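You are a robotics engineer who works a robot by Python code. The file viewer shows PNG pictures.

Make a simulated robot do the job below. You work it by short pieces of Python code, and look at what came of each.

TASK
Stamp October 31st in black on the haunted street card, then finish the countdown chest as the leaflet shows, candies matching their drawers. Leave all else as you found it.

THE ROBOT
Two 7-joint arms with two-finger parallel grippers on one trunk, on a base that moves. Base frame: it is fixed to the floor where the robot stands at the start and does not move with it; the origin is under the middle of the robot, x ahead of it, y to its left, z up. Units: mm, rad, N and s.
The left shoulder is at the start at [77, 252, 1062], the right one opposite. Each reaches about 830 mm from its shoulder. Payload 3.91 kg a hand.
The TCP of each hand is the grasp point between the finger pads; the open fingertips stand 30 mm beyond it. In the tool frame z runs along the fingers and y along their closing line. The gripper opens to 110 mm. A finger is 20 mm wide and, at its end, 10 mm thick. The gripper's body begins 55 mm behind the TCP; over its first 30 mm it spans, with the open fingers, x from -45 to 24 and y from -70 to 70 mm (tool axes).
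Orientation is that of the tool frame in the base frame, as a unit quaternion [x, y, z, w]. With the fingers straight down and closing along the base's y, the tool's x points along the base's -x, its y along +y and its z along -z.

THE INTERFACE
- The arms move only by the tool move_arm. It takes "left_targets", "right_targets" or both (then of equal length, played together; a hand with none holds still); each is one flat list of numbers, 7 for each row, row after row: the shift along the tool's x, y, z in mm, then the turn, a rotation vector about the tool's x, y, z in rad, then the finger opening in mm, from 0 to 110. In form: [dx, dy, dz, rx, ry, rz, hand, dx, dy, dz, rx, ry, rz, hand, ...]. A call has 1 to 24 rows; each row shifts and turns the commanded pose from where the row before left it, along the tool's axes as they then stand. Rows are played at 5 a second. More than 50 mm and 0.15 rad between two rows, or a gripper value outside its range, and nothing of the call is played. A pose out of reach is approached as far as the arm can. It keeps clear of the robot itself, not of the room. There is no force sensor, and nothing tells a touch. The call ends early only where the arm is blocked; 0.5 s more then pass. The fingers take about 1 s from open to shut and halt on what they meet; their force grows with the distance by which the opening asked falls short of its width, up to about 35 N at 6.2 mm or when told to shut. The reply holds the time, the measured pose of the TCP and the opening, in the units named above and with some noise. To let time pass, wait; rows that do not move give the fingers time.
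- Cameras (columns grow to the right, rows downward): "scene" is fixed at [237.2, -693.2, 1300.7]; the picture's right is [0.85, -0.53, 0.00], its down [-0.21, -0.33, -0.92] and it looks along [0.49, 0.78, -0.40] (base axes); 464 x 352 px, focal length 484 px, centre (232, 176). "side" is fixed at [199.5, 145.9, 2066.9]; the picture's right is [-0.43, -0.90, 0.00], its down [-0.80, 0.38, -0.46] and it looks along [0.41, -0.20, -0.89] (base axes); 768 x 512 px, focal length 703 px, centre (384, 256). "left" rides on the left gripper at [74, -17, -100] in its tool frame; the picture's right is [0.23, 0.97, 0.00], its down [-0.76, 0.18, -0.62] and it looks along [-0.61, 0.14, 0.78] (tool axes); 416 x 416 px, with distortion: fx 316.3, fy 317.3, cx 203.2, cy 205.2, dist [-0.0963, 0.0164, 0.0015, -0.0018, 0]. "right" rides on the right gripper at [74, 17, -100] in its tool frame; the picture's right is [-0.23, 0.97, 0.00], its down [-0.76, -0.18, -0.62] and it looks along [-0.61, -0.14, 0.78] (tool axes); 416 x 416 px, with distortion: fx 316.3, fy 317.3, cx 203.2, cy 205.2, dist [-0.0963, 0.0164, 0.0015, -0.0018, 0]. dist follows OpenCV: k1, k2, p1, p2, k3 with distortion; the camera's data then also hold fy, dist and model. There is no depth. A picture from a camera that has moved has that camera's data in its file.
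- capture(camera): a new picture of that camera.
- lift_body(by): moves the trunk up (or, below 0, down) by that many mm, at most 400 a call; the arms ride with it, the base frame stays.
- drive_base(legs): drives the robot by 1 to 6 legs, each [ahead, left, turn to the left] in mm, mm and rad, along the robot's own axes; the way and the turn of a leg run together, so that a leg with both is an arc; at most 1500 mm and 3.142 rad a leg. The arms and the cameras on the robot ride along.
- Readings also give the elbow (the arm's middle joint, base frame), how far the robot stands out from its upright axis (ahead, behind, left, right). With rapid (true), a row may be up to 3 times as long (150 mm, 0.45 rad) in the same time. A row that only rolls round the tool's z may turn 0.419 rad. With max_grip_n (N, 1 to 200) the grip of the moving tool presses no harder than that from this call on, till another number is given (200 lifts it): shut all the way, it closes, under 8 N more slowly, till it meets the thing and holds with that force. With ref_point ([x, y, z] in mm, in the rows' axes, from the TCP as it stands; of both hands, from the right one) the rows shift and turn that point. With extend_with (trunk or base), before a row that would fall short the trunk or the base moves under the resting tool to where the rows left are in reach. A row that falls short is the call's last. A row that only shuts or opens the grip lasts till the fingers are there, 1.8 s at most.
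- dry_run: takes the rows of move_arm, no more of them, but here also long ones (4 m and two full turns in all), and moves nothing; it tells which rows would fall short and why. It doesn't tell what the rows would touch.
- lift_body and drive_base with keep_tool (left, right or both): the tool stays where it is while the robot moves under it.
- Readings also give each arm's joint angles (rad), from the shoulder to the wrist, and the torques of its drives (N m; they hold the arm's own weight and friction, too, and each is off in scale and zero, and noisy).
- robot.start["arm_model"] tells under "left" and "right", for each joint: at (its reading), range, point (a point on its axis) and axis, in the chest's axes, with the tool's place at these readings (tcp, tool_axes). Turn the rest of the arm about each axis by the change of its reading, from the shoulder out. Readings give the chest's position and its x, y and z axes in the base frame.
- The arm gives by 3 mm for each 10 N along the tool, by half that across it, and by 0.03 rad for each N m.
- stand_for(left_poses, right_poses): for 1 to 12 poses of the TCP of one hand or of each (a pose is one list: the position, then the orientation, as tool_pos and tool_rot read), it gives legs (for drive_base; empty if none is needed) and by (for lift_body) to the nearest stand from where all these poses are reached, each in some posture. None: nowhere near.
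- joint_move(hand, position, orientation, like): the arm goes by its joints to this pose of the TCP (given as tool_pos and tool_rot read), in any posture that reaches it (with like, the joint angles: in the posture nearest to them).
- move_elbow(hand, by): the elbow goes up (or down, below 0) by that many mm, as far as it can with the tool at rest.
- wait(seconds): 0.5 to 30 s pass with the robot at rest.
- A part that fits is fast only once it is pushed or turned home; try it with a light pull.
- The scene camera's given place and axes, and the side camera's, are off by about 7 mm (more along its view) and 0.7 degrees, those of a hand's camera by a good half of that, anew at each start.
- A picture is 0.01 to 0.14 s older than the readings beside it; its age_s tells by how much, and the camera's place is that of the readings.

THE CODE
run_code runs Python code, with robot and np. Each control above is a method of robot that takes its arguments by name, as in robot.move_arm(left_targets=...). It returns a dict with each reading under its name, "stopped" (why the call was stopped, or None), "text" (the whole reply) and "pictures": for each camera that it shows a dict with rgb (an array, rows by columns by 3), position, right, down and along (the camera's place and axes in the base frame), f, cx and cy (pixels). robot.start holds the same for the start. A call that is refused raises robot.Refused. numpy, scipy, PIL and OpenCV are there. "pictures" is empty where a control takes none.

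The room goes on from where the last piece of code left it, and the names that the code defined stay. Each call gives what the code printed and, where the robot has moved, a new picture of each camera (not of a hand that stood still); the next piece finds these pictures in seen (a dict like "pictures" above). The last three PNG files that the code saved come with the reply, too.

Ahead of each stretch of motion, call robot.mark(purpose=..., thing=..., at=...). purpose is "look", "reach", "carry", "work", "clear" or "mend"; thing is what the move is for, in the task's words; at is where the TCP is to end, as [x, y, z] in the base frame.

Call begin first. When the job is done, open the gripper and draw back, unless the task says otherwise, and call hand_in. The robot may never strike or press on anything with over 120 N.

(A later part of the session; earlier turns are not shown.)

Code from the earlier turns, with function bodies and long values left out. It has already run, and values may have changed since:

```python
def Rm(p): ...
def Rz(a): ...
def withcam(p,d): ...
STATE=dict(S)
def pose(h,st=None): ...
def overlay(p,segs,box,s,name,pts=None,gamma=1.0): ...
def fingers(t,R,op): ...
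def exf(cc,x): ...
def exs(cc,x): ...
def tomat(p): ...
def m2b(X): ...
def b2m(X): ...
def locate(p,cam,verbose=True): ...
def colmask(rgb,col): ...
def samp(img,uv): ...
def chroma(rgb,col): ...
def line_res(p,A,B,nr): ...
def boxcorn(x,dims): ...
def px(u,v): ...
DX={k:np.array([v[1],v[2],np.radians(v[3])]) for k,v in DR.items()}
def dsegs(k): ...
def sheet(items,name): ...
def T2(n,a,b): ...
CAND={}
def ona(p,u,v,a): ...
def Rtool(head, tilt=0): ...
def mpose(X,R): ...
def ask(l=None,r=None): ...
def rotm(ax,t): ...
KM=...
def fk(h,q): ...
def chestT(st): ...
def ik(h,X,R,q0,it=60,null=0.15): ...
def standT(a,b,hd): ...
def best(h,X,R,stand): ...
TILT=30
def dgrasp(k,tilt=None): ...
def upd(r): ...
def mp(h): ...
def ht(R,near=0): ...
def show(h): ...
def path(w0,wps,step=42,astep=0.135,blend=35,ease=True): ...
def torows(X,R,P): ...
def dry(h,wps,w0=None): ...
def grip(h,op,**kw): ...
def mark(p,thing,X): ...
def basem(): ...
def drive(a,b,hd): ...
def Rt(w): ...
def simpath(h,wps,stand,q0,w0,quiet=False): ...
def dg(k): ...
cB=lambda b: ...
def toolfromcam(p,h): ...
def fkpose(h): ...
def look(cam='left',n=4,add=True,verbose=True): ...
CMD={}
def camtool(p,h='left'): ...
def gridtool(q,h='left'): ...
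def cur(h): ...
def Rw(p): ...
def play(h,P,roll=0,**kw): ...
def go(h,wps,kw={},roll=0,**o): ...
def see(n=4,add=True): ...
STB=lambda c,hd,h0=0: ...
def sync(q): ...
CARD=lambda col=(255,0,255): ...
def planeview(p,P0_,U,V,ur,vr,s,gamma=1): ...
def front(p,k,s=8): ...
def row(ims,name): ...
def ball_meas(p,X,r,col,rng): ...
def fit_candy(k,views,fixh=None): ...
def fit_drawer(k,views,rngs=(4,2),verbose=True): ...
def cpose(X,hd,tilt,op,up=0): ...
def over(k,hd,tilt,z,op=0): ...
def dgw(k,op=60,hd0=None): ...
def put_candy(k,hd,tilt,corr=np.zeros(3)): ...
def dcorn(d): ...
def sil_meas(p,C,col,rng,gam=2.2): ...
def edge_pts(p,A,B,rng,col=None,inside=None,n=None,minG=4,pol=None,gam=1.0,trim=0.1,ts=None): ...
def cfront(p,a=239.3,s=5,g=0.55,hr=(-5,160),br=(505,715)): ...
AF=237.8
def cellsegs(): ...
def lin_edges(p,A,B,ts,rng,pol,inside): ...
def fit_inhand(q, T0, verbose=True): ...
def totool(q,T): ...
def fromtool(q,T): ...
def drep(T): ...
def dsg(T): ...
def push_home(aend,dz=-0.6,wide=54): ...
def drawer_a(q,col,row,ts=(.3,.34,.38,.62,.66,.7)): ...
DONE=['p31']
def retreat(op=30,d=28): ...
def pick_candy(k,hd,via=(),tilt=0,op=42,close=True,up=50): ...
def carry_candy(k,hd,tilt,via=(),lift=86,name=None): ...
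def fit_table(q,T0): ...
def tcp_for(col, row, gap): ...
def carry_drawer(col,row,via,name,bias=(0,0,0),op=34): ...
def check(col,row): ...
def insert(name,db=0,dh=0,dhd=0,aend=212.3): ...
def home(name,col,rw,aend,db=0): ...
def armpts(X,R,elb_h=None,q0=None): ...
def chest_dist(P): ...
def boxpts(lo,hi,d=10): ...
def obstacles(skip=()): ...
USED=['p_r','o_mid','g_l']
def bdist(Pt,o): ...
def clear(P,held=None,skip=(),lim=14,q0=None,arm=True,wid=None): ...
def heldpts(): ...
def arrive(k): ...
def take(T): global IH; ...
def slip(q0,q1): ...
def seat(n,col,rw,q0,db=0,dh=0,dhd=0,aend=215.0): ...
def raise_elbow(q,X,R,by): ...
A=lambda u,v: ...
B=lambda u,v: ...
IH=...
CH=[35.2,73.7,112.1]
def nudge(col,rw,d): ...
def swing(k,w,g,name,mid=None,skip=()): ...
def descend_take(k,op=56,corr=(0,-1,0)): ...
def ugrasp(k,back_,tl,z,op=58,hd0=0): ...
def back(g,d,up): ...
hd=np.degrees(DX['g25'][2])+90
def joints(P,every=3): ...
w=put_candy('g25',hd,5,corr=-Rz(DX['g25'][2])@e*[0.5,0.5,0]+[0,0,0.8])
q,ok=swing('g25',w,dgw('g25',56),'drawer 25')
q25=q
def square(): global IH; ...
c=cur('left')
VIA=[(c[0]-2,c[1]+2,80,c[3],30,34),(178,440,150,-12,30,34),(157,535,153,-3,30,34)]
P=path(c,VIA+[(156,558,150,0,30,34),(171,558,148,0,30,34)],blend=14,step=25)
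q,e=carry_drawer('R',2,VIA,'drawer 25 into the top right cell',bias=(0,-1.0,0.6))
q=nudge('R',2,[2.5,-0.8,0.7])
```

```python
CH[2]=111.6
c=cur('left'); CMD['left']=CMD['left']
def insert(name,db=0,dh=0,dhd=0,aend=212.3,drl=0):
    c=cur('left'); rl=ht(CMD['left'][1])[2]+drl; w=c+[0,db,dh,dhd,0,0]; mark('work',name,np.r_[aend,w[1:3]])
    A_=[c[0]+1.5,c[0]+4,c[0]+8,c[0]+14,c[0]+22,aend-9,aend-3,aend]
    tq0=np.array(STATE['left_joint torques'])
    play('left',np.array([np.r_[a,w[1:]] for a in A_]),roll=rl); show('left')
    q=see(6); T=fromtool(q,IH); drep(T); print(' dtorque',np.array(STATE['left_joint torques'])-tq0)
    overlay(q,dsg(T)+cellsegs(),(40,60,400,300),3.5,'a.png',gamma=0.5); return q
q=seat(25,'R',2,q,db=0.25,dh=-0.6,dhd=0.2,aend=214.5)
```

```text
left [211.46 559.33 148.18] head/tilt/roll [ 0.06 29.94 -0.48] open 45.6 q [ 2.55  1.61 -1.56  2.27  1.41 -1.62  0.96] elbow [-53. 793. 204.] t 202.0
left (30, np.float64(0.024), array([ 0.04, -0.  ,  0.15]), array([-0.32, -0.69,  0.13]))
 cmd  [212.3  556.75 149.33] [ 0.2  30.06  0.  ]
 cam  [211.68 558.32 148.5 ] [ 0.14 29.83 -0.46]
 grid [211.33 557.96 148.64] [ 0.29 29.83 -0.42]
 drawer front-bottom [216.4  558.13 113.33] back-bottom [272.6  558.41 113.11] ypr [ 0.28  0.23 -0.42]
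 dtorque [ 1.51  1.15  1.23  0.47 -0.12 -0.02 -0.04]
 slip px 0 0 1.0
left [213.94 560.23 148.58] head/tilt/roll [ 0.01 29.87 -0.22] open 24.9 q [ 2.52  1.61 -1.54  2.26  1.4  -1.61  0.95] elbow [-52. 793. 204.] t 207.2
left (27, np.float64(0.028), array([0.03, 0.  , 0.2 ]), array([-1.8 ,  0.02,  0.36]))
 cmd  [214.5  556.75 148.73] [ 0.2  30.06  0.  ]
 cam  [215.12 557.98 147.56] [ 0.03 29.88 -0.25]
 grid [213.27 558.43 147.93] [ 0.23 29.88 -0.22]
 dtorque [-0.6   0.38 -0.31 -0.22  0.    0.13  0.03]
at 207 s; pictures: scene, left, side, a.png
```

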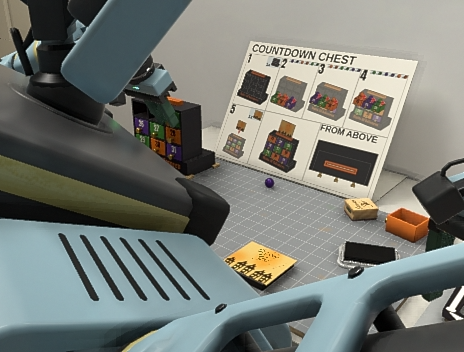

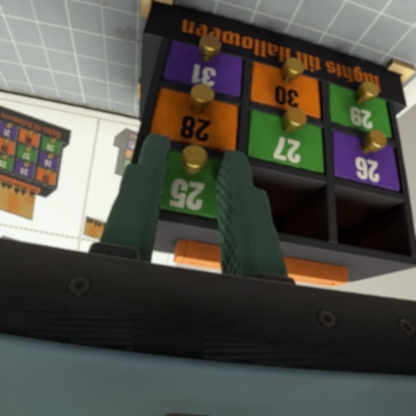

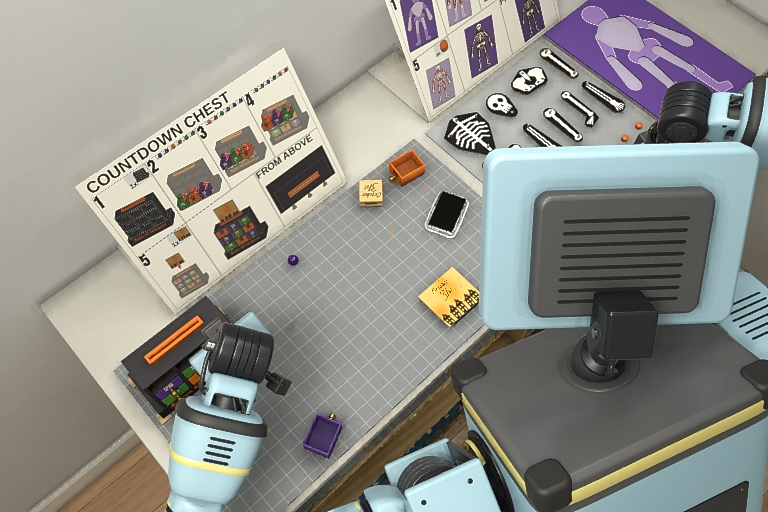

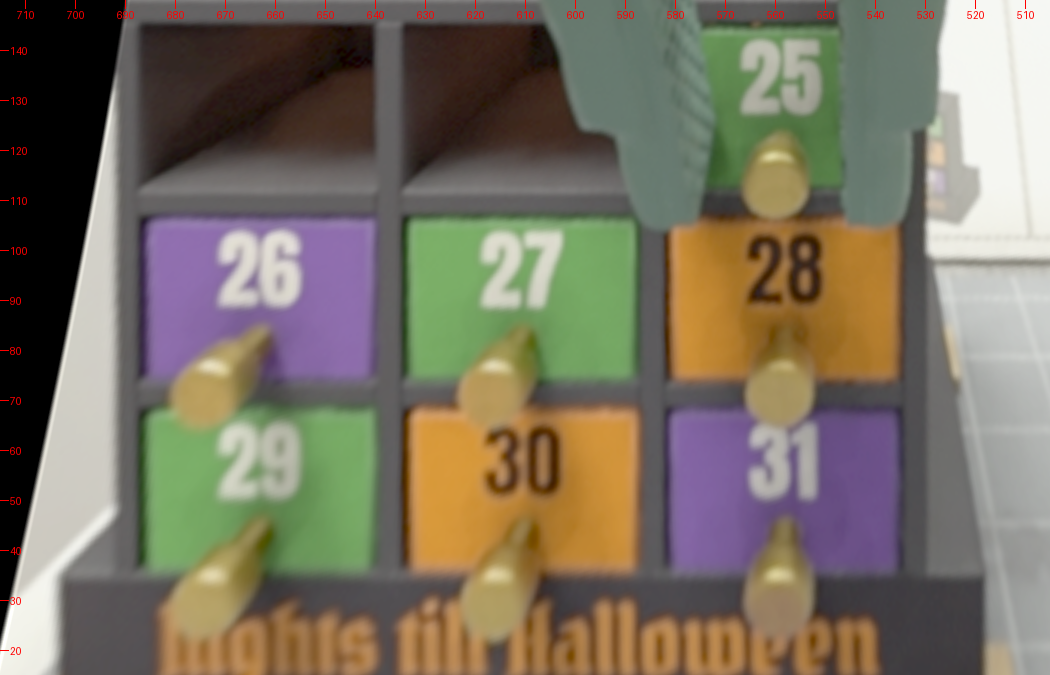

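```python
DONE.append('g25')
hd=np.degrees(DX['p24'][2])-360+90; g=dgw('p24',56); print(hd,g)
w=cpose(CAND['p_m'],-45,0,42,-1); u=w+[0,0,50,0,0,0]
V1=[retreat(36),(185,440,135,-15,15,36)]
mid=(over('p24',hd,22,60)+back(g,10,38))/2; mid[2]=86; mid[4]=28
V2=[(180,400,100,-95,8,20),(90,490,100,-140,18,20)]
V3=[g+[4,-4,50,0,0,0],(92,450,125,-185,30,46),(92,520,150,-88,30,46),(145,600,155,-12,30,46)]
W=V1+[u,w,u]+V2+[over('p24',hd,22,62),over('p24',hd,22,20),over('p24',hd,22,62),mid,back(g,10,38),g]+V3+[(171,611,148,0,30,46),(212,611,148,0,30,46)]
P=path(cur('left'),W,step=30,blend=10)
clear(P,skip=['mat','p24','p24k','p_m'],lim=22); joints(P); dry('left',W)
```

```text
-154.62704827672474 [  42.99  497.59   35.   -244.63   30.     56.  ]
78 rows; close: ['fing-chest 1@77', 'fing-g25K 8@0'] ik err 4.9 margin 0.00 [ 2.67  1.73 -1.64  2.21  1.4  -1.62  0.77]
34 [  41.  514.   86. -190.   27.] [ 2.28  1.47 -1.52  2.33  2.15 -1.93 -2.  ] err 0.0 joint 6
35 [  42.  510.   86. -197.   28.] [ 2.28  1.42 -1.52  2.33  2.15 -1.96 -2.08] err 0.0 joint 6
36 [  43.  507.   84. -205.   28.] [ 2.27  1.37 -1.52  2.33  2.13 -1.99 -2.16] err 0.0 joint 6
37 [  44.  503.   82. -213.   29.] [ 2.28  1.33 -1.54  2.35  2.1  -2.01 -2.25] err 1.4 joint 6
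38 [  45.  500.   80. -221.   29.] [ 2.32  1.29 -1.6   2.36  2.08 -2.01 -2.34] err 4.9 joint 6
39 [  46.  496.   78. -228.   29.] [ 2.38  1.25 -1.67  2.38  2.05 -2.01 -2.44] err 4.3 joint 6
40 [  46.  493.   76. -236.   30.] [ 2.42  1.21 -1.72  2.4   2.02 -2.01 -2.53] err 2.5 joint 6
41 [  47.  489.   72. -244.   30.] [ 2.44  1.17 -1.76  2.43  1.98 -2.01 -2.62] err 1.1 joint 6
42 [  44.  496.   43. -245.   30.] [ 2.38  1.19 -1.8   2.46  1.87 -1.97 -2.64] err 0.0 joint 6
43 [  45.  495.   66. -245.   30.] [ 2.44  1.19 -1.77  2.44  1.95 -2.01 -2.65] err 0.3 joint 6
44 [  50.  491.   88. -241.   30.] [ 2.54  1.17 -1.81  2.4   2.04 -2.01 -2.61] err 2.3 joint 6
45 [  56.  485.   93. -233.   30.] [ 2.55  1.17 -1.82  2.34  2.08 -2.   -2.52] err 0.0 joint 6
46 [  62.  479.   98. -225.   30.] [ 2.56  1.16 -1.82  2.28  2.13 -1.98 -2.42] err 0.0 joint 6
47 [  67.  474.  103. -217.   30.] [ 2.57  1.16 -1.82  2.23  2.17 -1.97 -2.33] err 0.0 joint 6
48 [  73.  468.  108. -210.   30.] [ 2.58  1.17 -1.83  2.19  2.2  -1.94 -2.24] err 0.0 joint 6
21 rows: every row is in reach
at 207 s; pictures: scene, side
```

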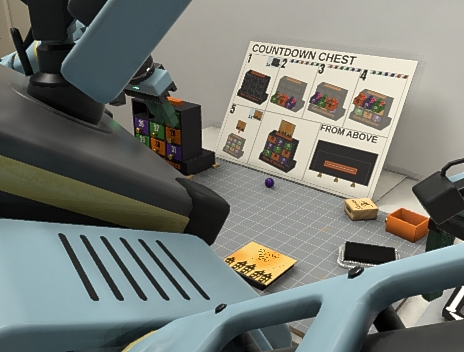

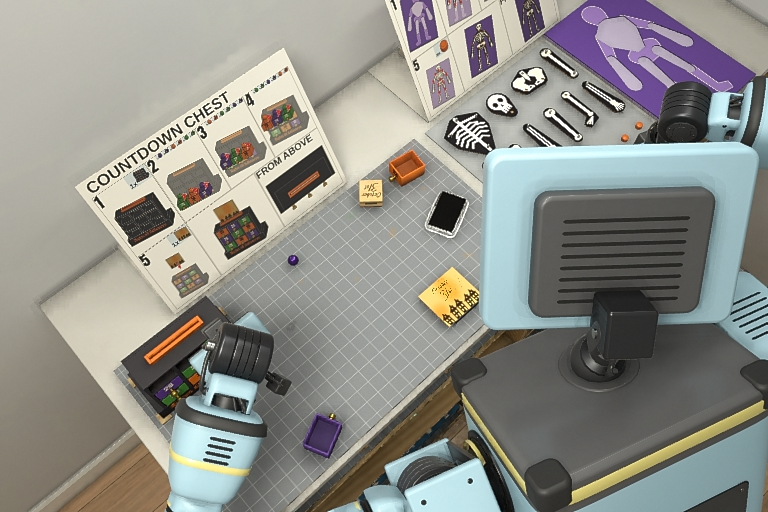

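```python
g=dgw('p24',56); g[4]=28; g[2]=35; g[:2]+=1.0*np.array([np.cos(np.radians(g[3])),np.sin(np.radians(g[3]))])
mid=np.array([60,505,82,-200,17,26]); pre=back(g,16,34)+[0,0,0,0,-5,0]
V3=[g+[8,-8,34,0,0,0],(98,455,105,-185,28,46),(98,520,148,-88,28,46),(145,600,155,-12,28,46)]
W=V1+[u,w,u]+V2+[over('p24',hd,22,62),over('p24',hd,22,20),over('p24',hd,22,58),mid,pre,g]+V3+[(171,611,148,0,28,46),(212,611,148,0,28,46)]
P=path(cur('left'),W,step=30,blend=10)
clear(P,skip=['mat','p24','p24k','p_m'],lim=22); joints(P); dry('left',W)
G24,MID24,PRE24=g,mid,pre
```

```text
78 rows; close: ['fing-chest 2@77', 'fing-g25K 8@0', 'cam-chest 17@54'] ik err 3.9 margin 0.00 [ 2.49  1.71 -1.48  2.19  1.44 -1.62  0.77]
38 [  55.  496.   76. -219.   20.] [ 2.28  1.35 -1.51  2.4   1.99 -1.94 -2.37] err 0.0 joint 6
39 [  54.  492.   74. -227.   21.] [ 2.27  1.31 -1.51  2.41  1.97 -1.96 -2.46] err 0.0 joint 6
40 [  52.  489.   72. -234.   22.] [ 2.27  1.28 -1.51  2.43  1.95 -1.98 -2.54] err 0.0 joint 6
41 [  50.  485.   70. -242.   23.] [ 2.26  1.24 -1.52  2.45  1.93 -2.   -2.62] err 0.0 joint 6
42 [  45.  493.   48. -245.   26.] [ 2.21  1.23 -1.57  2.47  1.86 -2.01 -2.64] err 0.0 joint 6
43 [  48.  493.   59. -245.   28.] [ 2.32  1.21 -1.66  2.45  1.91 -2.01 -2.65] err 3.9 joint 6
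44 [  55.  487.   73. -239.   28.] [ 2.38  1.19 -1.68  2.39  1.98 -2.01 -2.58] err 1.5 joint 6
45 [  61.  482.   77. -231.   28.] [ 2.39  1.19 -1.68  2.33  2.02 -2.   -2.49] err 0.0 joint 6
46 [  68.  478.   82. -223.   28.] [ 2.4   1.19 -1.69  2.28  2.06 -1.98 -2.4 ] err 0.0 joint 6
47 [  74.  473.   86. -216.   28.] [ 2.41  1.19 -1.69  2.24  2.09 -1.97 -2.31] err 0.0 joint 6
48 [  80.  469.   91. -208.   28.] [ 2.42  1.2  -1.69  2.19  2.13 -1.94 -2.21] err 0.0 joint 6
21 rows: every row is in reach
at 207 s; pictures: scene, side
```

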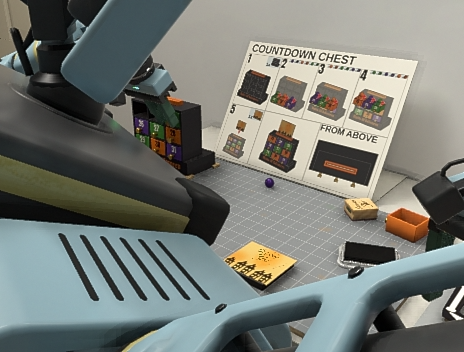

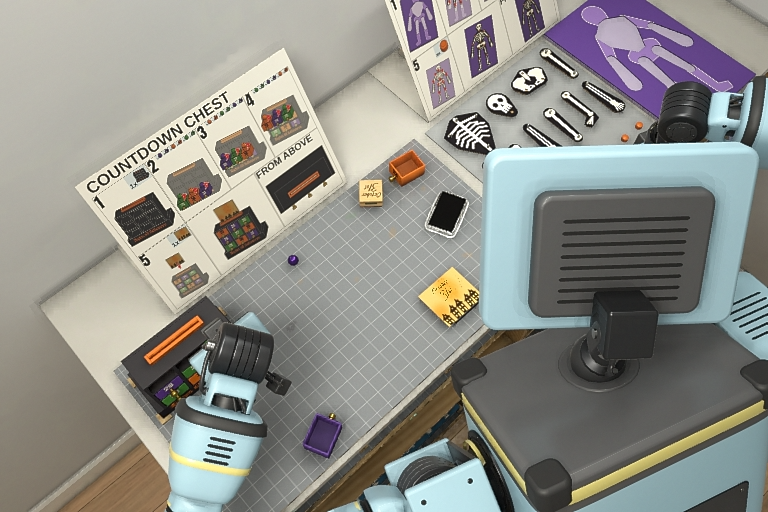

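```python
import inspect
from PIL import Image
qs=look('side'); qc=look('scene')
Image.fromarray(qs['rgb'].astype(np.uint8)).resize((1536,1024),Image.LANCZOS).save('a.png')
Image.fromarray(qc['rgb'].astype(np.uint8)).resize((1392,1056),Image.LANCZOS).save('b.png')
print(TILT)
```

```text
side (453, np.float64(0.035), array([0.03, 0.03, 0.01]), array([ 0.43, -0.68,  0.6 ]))
scene (162, np.float64(0.029), array([ 0.01,  0.01, -0.01]), array([0.04, 0.15, 0.02]))
30
at 207 s; pictures: a.png, b.png
```

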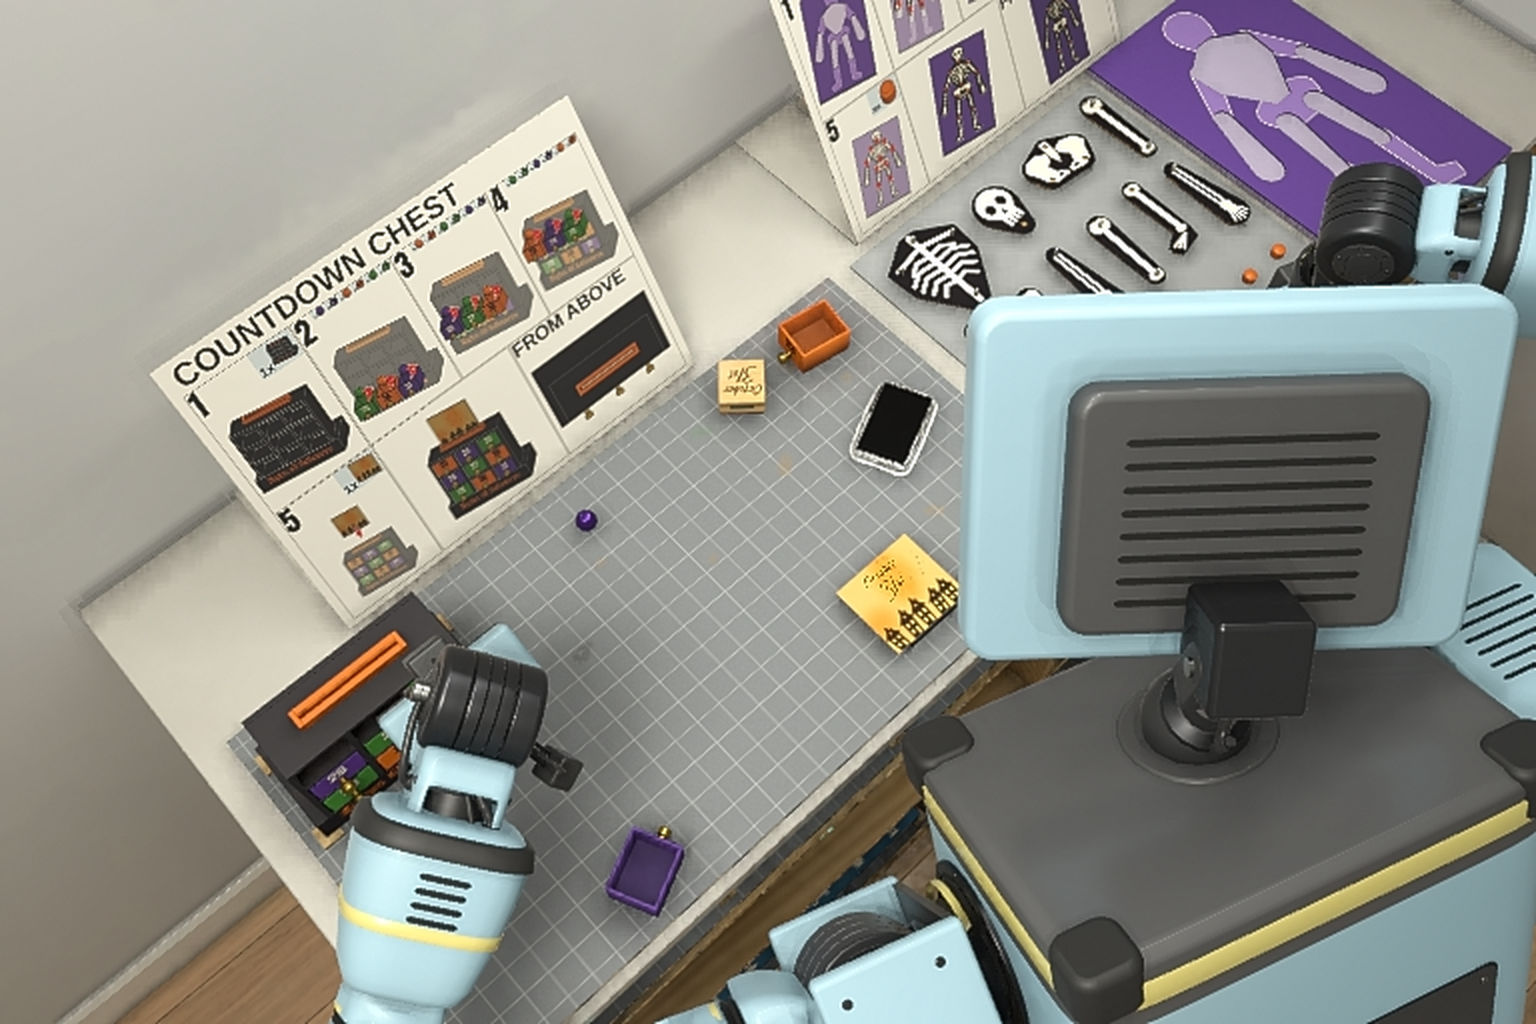

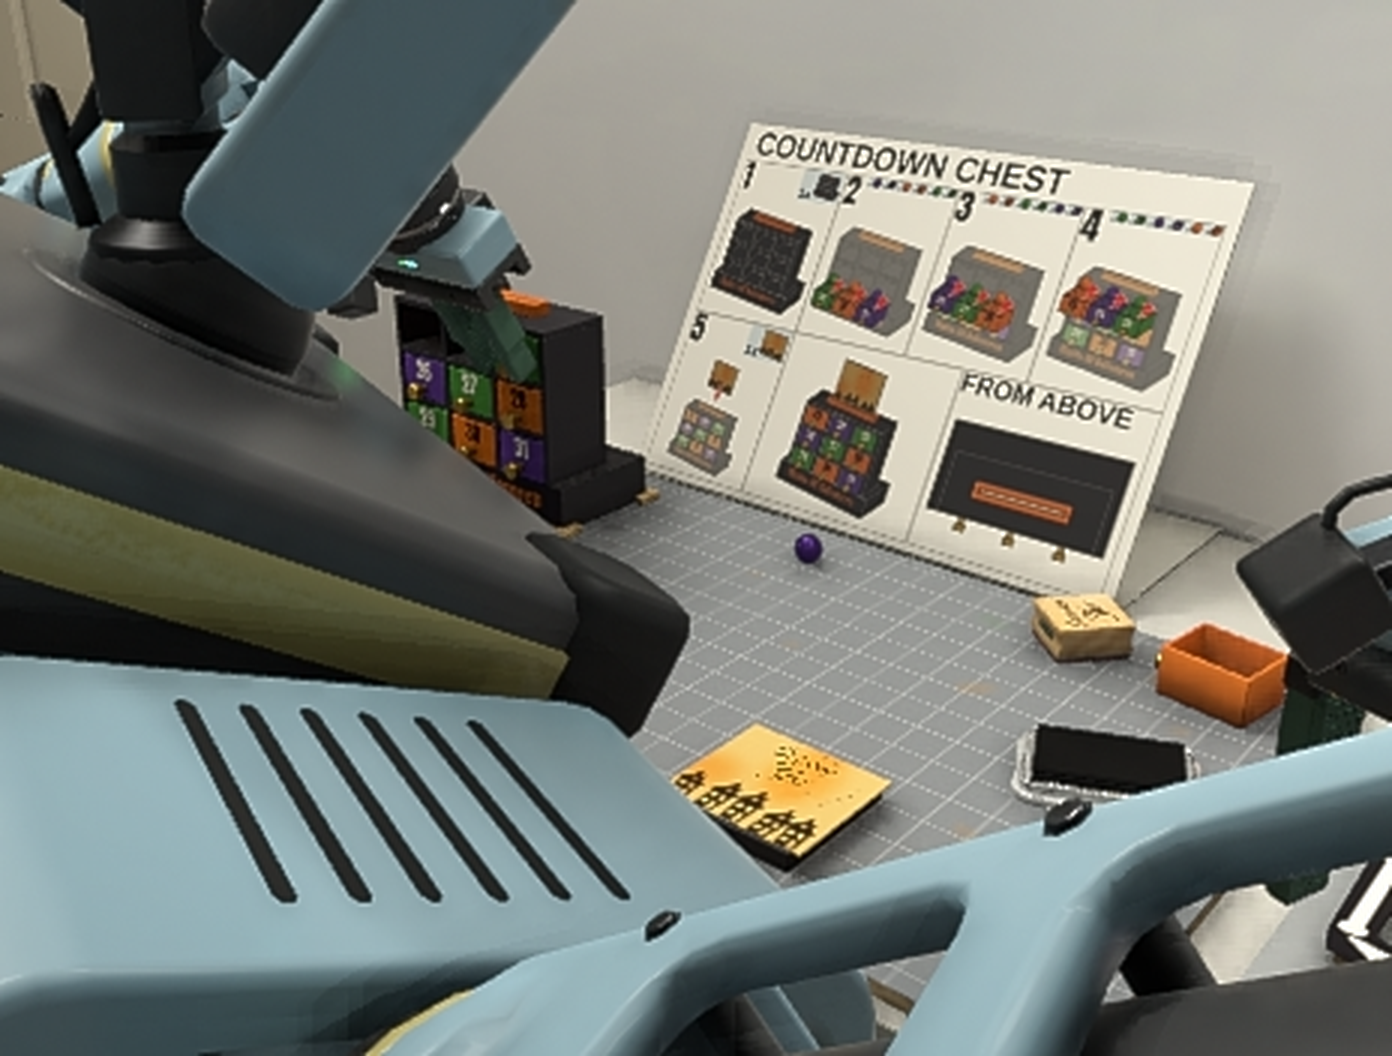

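```python
c=CAND['p_m']; w=cpose(c,-45,0,42,-1); u=w.copy(); u[2]+=50; m=w.copy(); m[2]+=6
P=np.vstack([path(cur('left'),list(V1)+[u,m],blend=22),w]); clear(P,skip=('p_m',)); joints(P)
q=pick_candy('p_m',-45,V1,0)
```

```text
11 rows; close: ['fing-mat 4@10', 'fing-g25K 9@0'] ik err 0.0 margin 0.19 [ 2.25  0.79 -1.68  1.49  1.66 -1.56  0.25]
left [315.97 355.28  35.98] head/tilt/roll [-45.33   0.06  -0.22] open 41.9 q [ 2.27  0.79 -1.66  1.5   1.66 -1.58  0.24] elbow [136. 604. 218.] t 209.9
left (29, np.float64(0.055), array([0.04, 0.08, 0.05]), array([-0.27, -0.51,  0.13]))
 cmd  [315.97 354.66  34.  ] [-45.   0.   0.]
 cam  [316.43 354.    34.35] [-45.25   0.05   0.  ]
 grid [316.06 353.61  34.36] [-45.21  -0.03  -0.02]
p_m [316.07 354.66  10.     9.79] [13]
 candy in tool [ 0.73  0.75 24.36]
left [315.42 355.87  34.68] head/tilt/roll [-45.33   0.06  -0.22] open 20.1 q [ 2.27  0.79 -1.66  1.5   1.66 -1.58  0.24] elbow [132. 604. 217.] t 211.9
at 212 s; pictures: scene, left, side
```

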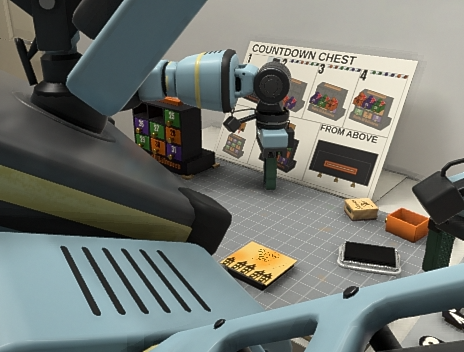

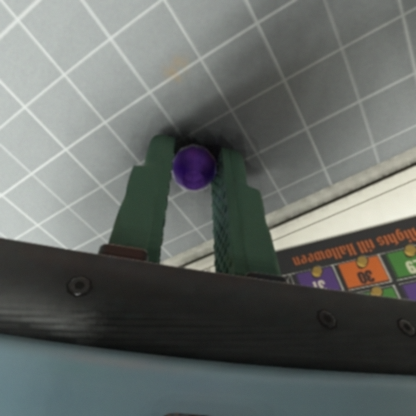

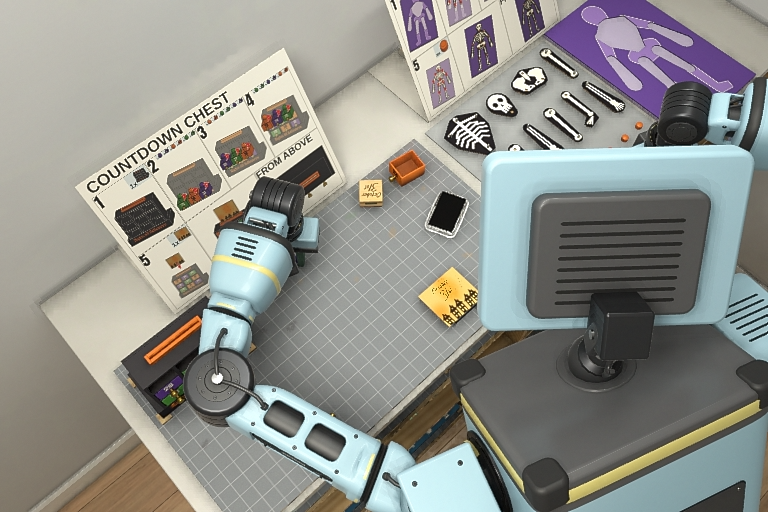

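```python
USED.append('p_m')
V2=[(180,400,100,-95,8,8),(90,490,100,-140,18,8)]
c=cur('left'); W=[(c[0],c[1],86,c[3],c[4],8)]+V2+[over('p24',hd,22,62,8),over('p24',hd,22,46,8)]
P=path(c,W,blend=20); qq=clear(P,wid=20); joints(P)
def dryP(P):
    X,R=mp('left'); 
    try: r=robot.dry_run(left_targets=torows(X,R,P).ravel().tolist()); print(len(P),'rows:',r['text'])
    except robot.Refused as e: print('refused',e)
dryP(P)
print(KM['left']['rg'])
w=over('p24',hd,22,19.5,8)
dry('left',W+[w,np.r_[w[:2],80,w[3:]],MID24,PRE24,G24]+V3+[(177,611,150,0,30,34)])
```

```text
17 rows; close: ['fing-p24 5@16'] ik err 0.0 margin 0.14 [ 2.29  1.7  -1.49  2.38  2.11 -1.77 -1.6 ]
17 rows: every row is in reach
[[-1.15  2.97]
 [-0.4   2.57]
 [-2.57  2.57]
 [ 0.03  2.51]
 [-2.86  2.86]
 [-2.01  2.01]
 [-3.    3.  ]]
17 rows: every row is in reach
at 212 s; pictures: scene, side
```

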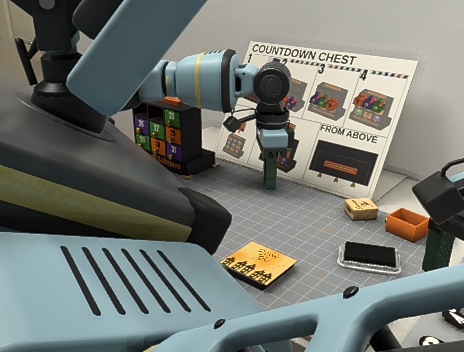

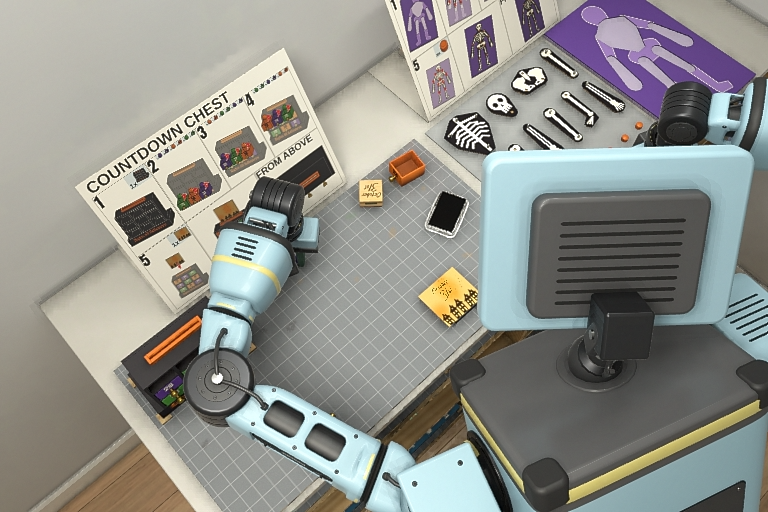

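```python
q,e=carry_candy('p24',hd,22,V2,name='purple candy into drawer 24')
```

```text
left [ 38.22 530.48  68.78] head/tilt/roll [-154.89   22.16    0.06] open 20.1 q [ 2.25  1.71 -1.45  2.38  2.12 -1.77 -1.61] elbow [-80. 804. 189.] t 215.7
left (54, np.float64(0.029), array([ 0.08, -0.  ,  0.06]), array([ 0.34,  1.18, -0.17]))
 cmd  [ 37.62 529.91  68.25] [-154.63   22.      0.  ]
 cam  [ 37.18 530.24  68.59] [-154.91   22.26    0.08]
 grid [ 37.59 531.41  68.33] [-154.85   22.22    0.  ]
p24 [ 28.85 525.81] 115.0 moved [-0.65 -0.24] -0.4 47 0.12
 candy off the middle [ 1.4  -0.53  0.11]
at 216 s; pictures: scene, left, side, a.png
```

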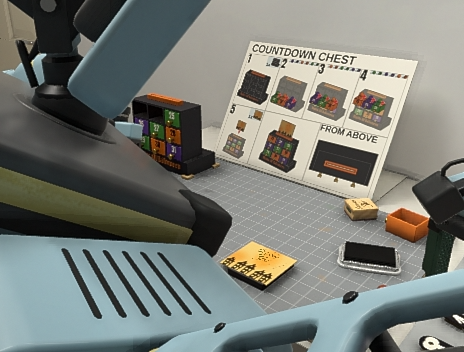

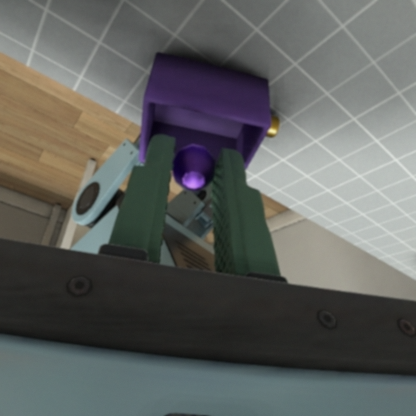

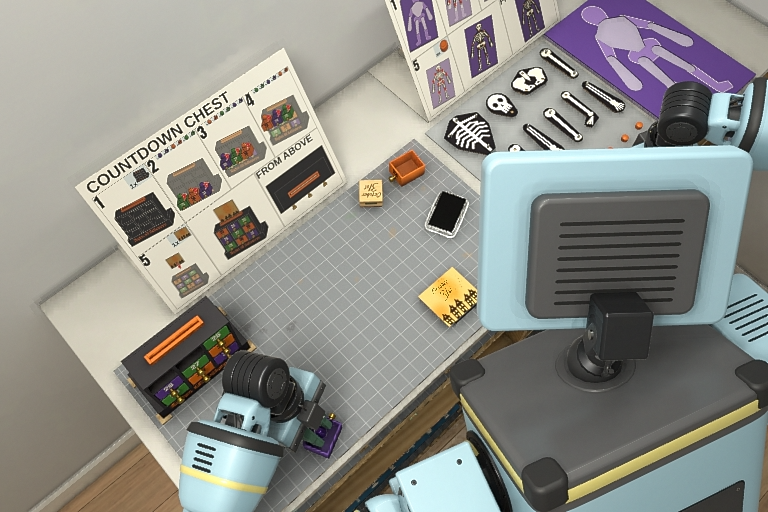

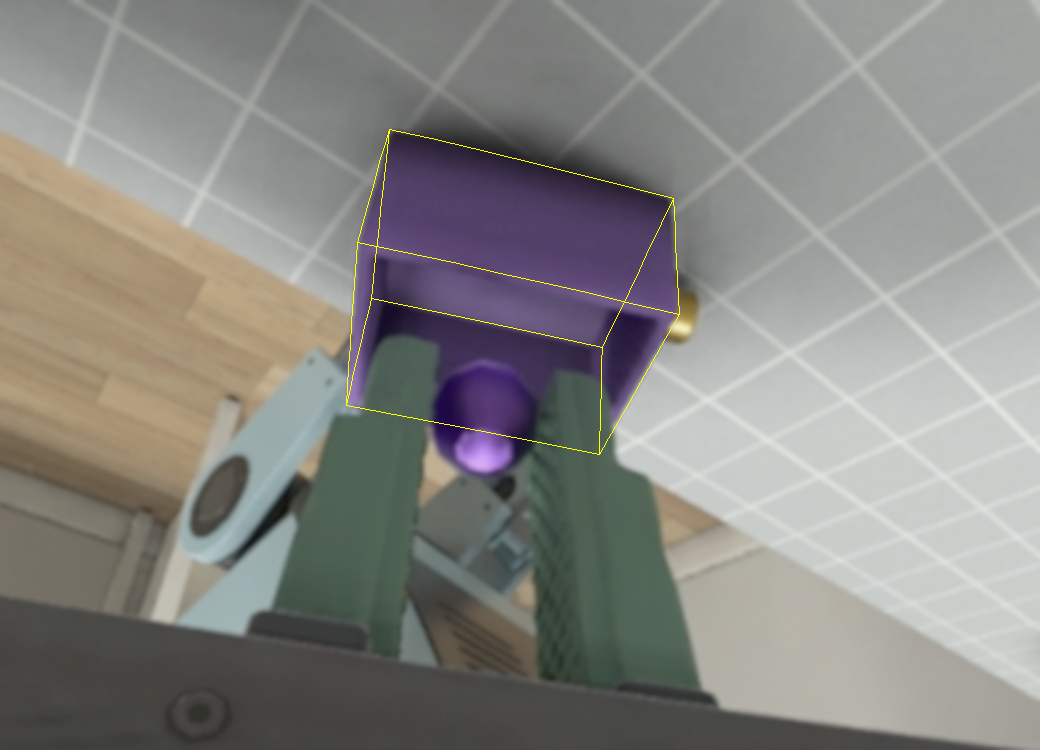

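```python
w=put_candy('p24',hd,22,corr=-Rz(DX['p24'][2])@(e*[.6,0,0])+[-0.4,-0.1,0])
r1=np.r_[w[:2],62,w[3:5],24.5]; r2=np.r_[w[:2],80,w[3:5],24.5]
P=np.vstack([r1,r2,path(r2,[MID24,PRE24],blend=14)]); print(P); clear(P[1:]); joints(P)
P2=np.vstack([P,path(PRE24,[G24],step=25)]); dryP(P2)
```

```text
left [ 37.88 533.41  42.08] head/tilt/roll [-154.75   22.17    0.03] open 25.1 q [ 2.19  1.72 -1.53  2.39  2.02 -1.69 -1.66] elbow [-84. 803. 195.] t 217.3
[[  37.58  529.05   62.   -154.63   22.     24.5 ]
 [  37.58  529.05   80.   -154.63   22.     24.5 ]
 [  39.62  526.86   80.18 -158.76   21.54   24.64]
 [  43.33  522.88   80.51 -166.27   20.72   24.88]
 [  47.04  518.9    80.84 -173.77   19.89   25.13]
 [  50.75  514.92   81.17 -181.28   19.06   25.38]
 [  54.46  510.94   81.51 -188.79   18.24   25.63]
 [  58.17  506.96   81.84 -196.3    17.41   25.88]
 [  59.09  503.2    80.89 -203.82   17.51   28.57]
 [  57.32  499.69   78.71 -211.31   18.52   33.6 ]
 [  55.54  496.17   76.52 -218.8    19.53   38.64]
 [  53.77  492.66   74.34 -226.28   20.53   43.67]
 [  51.99  489.14   72.16 -233.77   21.54   48.7 ]
 [  50.22  485.62   69.98 -241.26   22.55   53.74]
 [  49.42  484.04   69.   -244.63   23.     56.  ]]
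14 rows; close: ['fing-p24 12@11'] ik err 1.3 margin 0.00 [ 2.27  1.22 -1.52  2.46  1.93 -2.01 -2.64]
9 [  57.  500.   79. -211.   19.] [ 2.25  1.38 -1.45  2.38  2.01 -1.94 -2.28] err 0.0 joint 6
10 [  56.  496.   77. -219.   20.] [ 2.24  1.35 -1.45  2.39  1.99 -1.96 -2.36] err 0.0 joint 6
11 [  54.  493.   74. -226.   21.] [ 2.24  1.31 -1.45  2.41  1.98 -1.98 -2.45] err 0.0 joint 6
12 [  52.  489.   72. -234.   22.] [ 2.23  1.28 -1.46  2.42  1.96 -2.   -2.53] err 0.0 joint 6
13 [  50.  486.   70. -241.   23.] [ 2.25  1.24 -1.49  2.45  1.94 -2.01 -2.61] err 1.3 joint 6
14 [  49.  484.   69. -245.   23.] [ 2.27  1.22 -1.52  2.46  1.93 -2.01 -2.64] err 1.2 joint 6
18 rows: every row is in reach
at 217 s; pictures: scene, left, side
```

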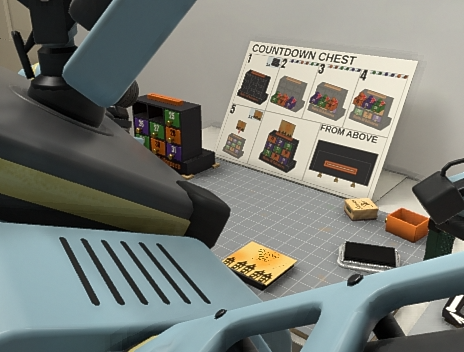

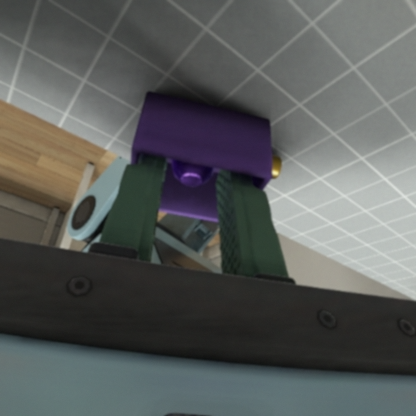

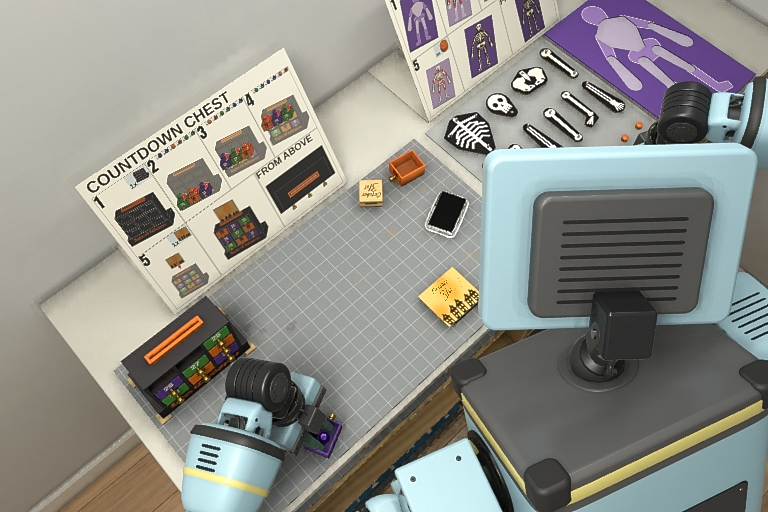

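```python
q=see(8); X,R=gridtool(q); old=DX['p24'].copy(); fit_drawer('p24',[q],rngs=(5,3,2)); print(old,DX['p24'])
print('tips in drawer frame',Rz(DX['p24'][2]).T@(X+28*R[:,2]-np.r_[DX['p24'][:2],0]))
overlay(q,dsegs('p24'),(60,40,360,300),3.5,'a.png',gamma=0.7)
upd(robot.capture(camera='left')) if False else None
print(STATE['left_joint angles'], STATE.get('chest'))
```

```text
left (51, np.float64(0.039), array([-0.1 ,  0.  ,  0.18]), array([0.95, 0.88, 0.34]))
 cmd  [ 37.58 529.05  41.75] [-154.63   22.      0.  ]
 cam  [ 37.35 531.69  41.55] [-154.85   22.12   -0.16]
 grid [ 38.48 532.18  41.99] [-154.67   22.16   -0.07]
p24 [ 29.1  526.51] 113.1 moved [-0.39  0.46] -2.3 34 0.1
[ 29.49 526.05   2.01] [ 29.1  526.51   1.97]
tips in drawer frame [ 1.15 -0.29 16.06]
[2.192, 1.721, -1.532, 2.386, 2.021, -1.688, -1.662] None
at 217 s; pictures: a.png
```

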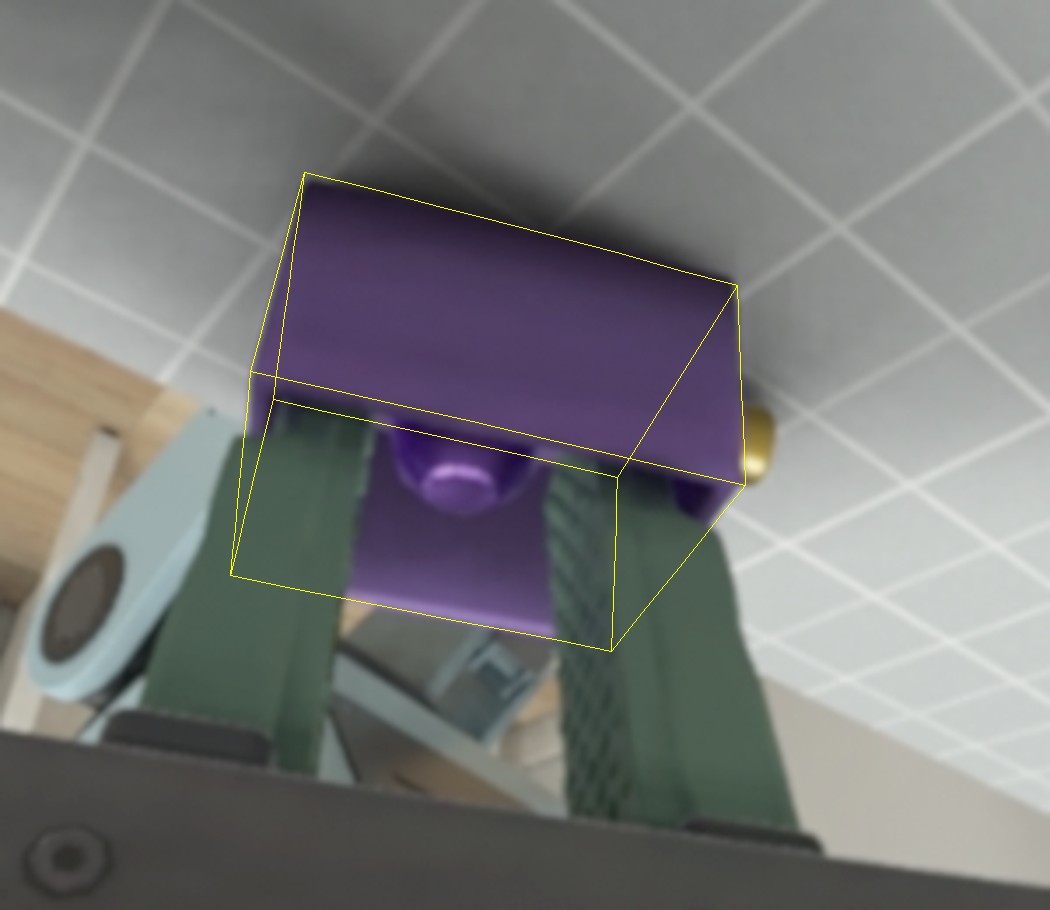

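```python
DX['p24']=(old+DX['p24'])/2; DX['p24'][2]=old[2]
mark('reach','drawer 24',G24)
play('left',P); show('left')
q=see(6); old=DX['p24'].copy(); fit_drawer('p24',[q],rngs=(6,3,2)); print(old,DX['p24'])
overlay(q,dsegs('p24'),(0,0,416,300),2.5,'b.png',gamma=0.7)
```

```text
left [ 48.9  487.77  67.68] head/tilt/roll [-244.8    22.84    0.22] open 55.8 q [ 2.27  1.24 -1.51  2.46  1.93 -2.01 -2.66] elbow [ 51. 726. 212.] t 221.0
left (38, np.float64(0.04), array([-0.08, -0.04,  0.25]), array([ 0.83, -0.03,  0.93]))
 cmd  [ 49.42 484.04  69.  ] [-244.63   23.      0.  ]
 cam  [ 49.45 487.37  68.43] [-244.9    22.81    0.18]
 grid [ 49.92 486.99  69.19] [-244.65   22.72    0.18]
p24 [ 29.67 526.61] 115.7 moved [0.38 0.32] 0.3 53 0.14
[ 29.3  526.28   2.01] [ 29.67 526.61   2.02]
at 221 s; pictures: scene, left, side, b.png
```

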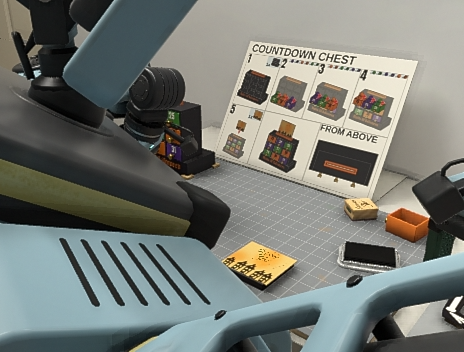

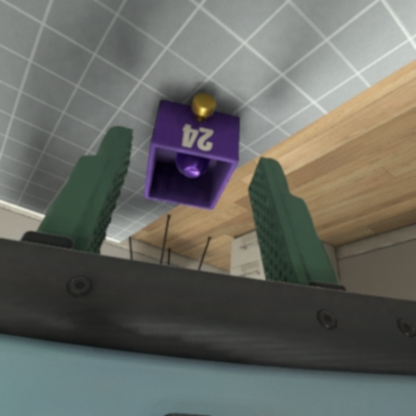

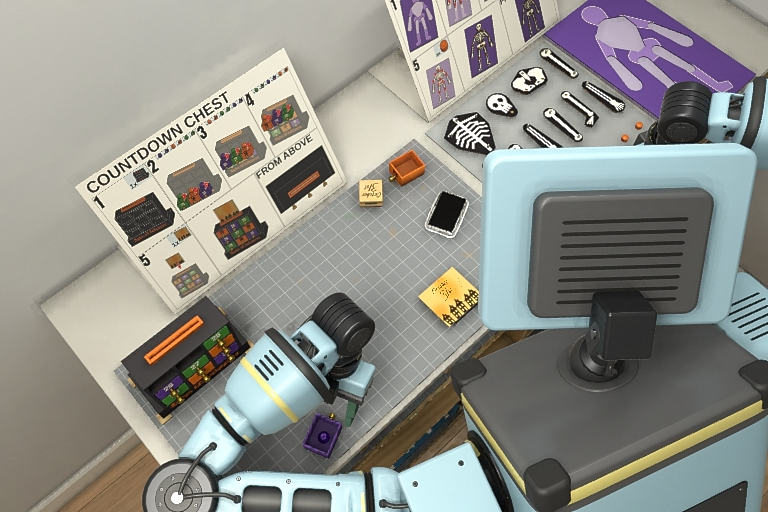

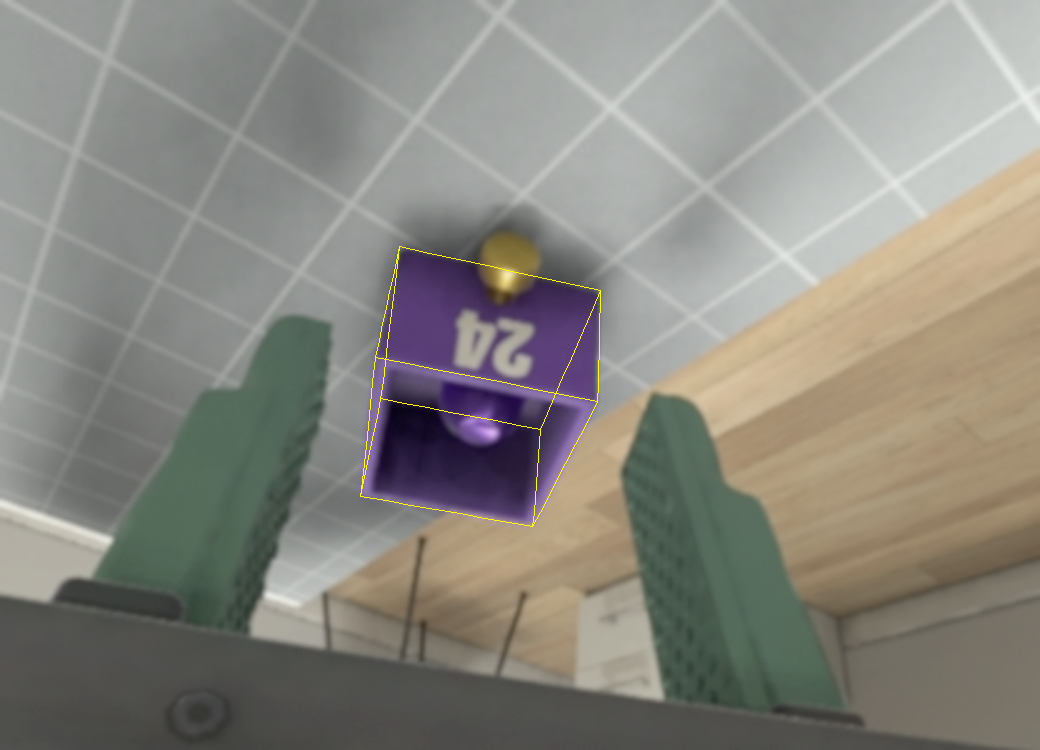

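```python
DX['p24']=(old+DX['p24'])/2
print(dgw('p24',56,hd0=-240), G24)
g=ugrasp('p24',-2.3,28,35,56,hd0=-240); print(g)
g=g+[0,-1.8,0,0,0,0]
go('left',[g],step=25); q,T=arrive('p24'); X,R=gridtool(q); e=T[1].T@(X-T[0])
if abs(e[1])<3 and -7<e[0]<0 and 32.5<e[2]<38: q=take(T)
else: print('OFF')
```

```text
[  43.07  498.02   35.   -244.46   30.     56.  ] [  42.56  498.5    35.   -244.63   28.     56.  ]
[  42.59  499.01   35.   -244.46   28.     56.  ]
left [ 42.73 500.58  34.48] head/tilt/roll [-244.52   27.95    0.22] open 55.8 q [ 2.17  1.25 -1.57  2.48  1.84 -2.02 -2.65] elbow [ 48. 728. 198.] t 221.9
left (19, np.float64(0.059), array([-0.07, -0.  ,  0.14]), array([ 0.79, -0.07,  0.18]))
 cmd  [ 42.59 497.21  35.  ] [-244.46   28.      0.  ]
 cam  [ 42.73 500.2   35.36] [-244.41   27.88    0.25]
 grid [ 43.29 499.92  35.42] [-244.27   27.81    0.27]
 table fit change [ 0.09 -0.33] 0.01 [0.03, -1.01, -0.4, 0.11, 0.02, -0.06]
 tcp in drawer frame [-1.88 -0.69 35.42] yaw diff 0.18100058887813475
left [ 42.61 500.52  34.48] head/tilt/roll [-244.52   27.95    0.22] open 45.5 q [ 2.17  1.25 -1.57  2.48  1.84 -2.02 -2.65] elbow [ 48. 728. 198.] t 223.1
left (27, np.float64(0.052), array([-0.05,  0.01,  0.14]), array([ 0.61, -0.02,  0.08]))
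 cmd  [ 42.59 497.21  35.  ] [-244.46   28.      0.  ]
 cam  [ 42.65 500.23  35.33] [-244.41   27.86    0.24]
 grid [ 43.04 500.01  35.34] [-244.28   27.82    0.27]
 table fit change [-0.23 -0.24] -2.64 [0.11, -1.38, 0.29, -0.01, -0.81, 0.51]
 IH [15.2   0.19 31.93] [  1.46   0.01 -35.34]
at 223 s; pictures: scene, left, side, a.png
```

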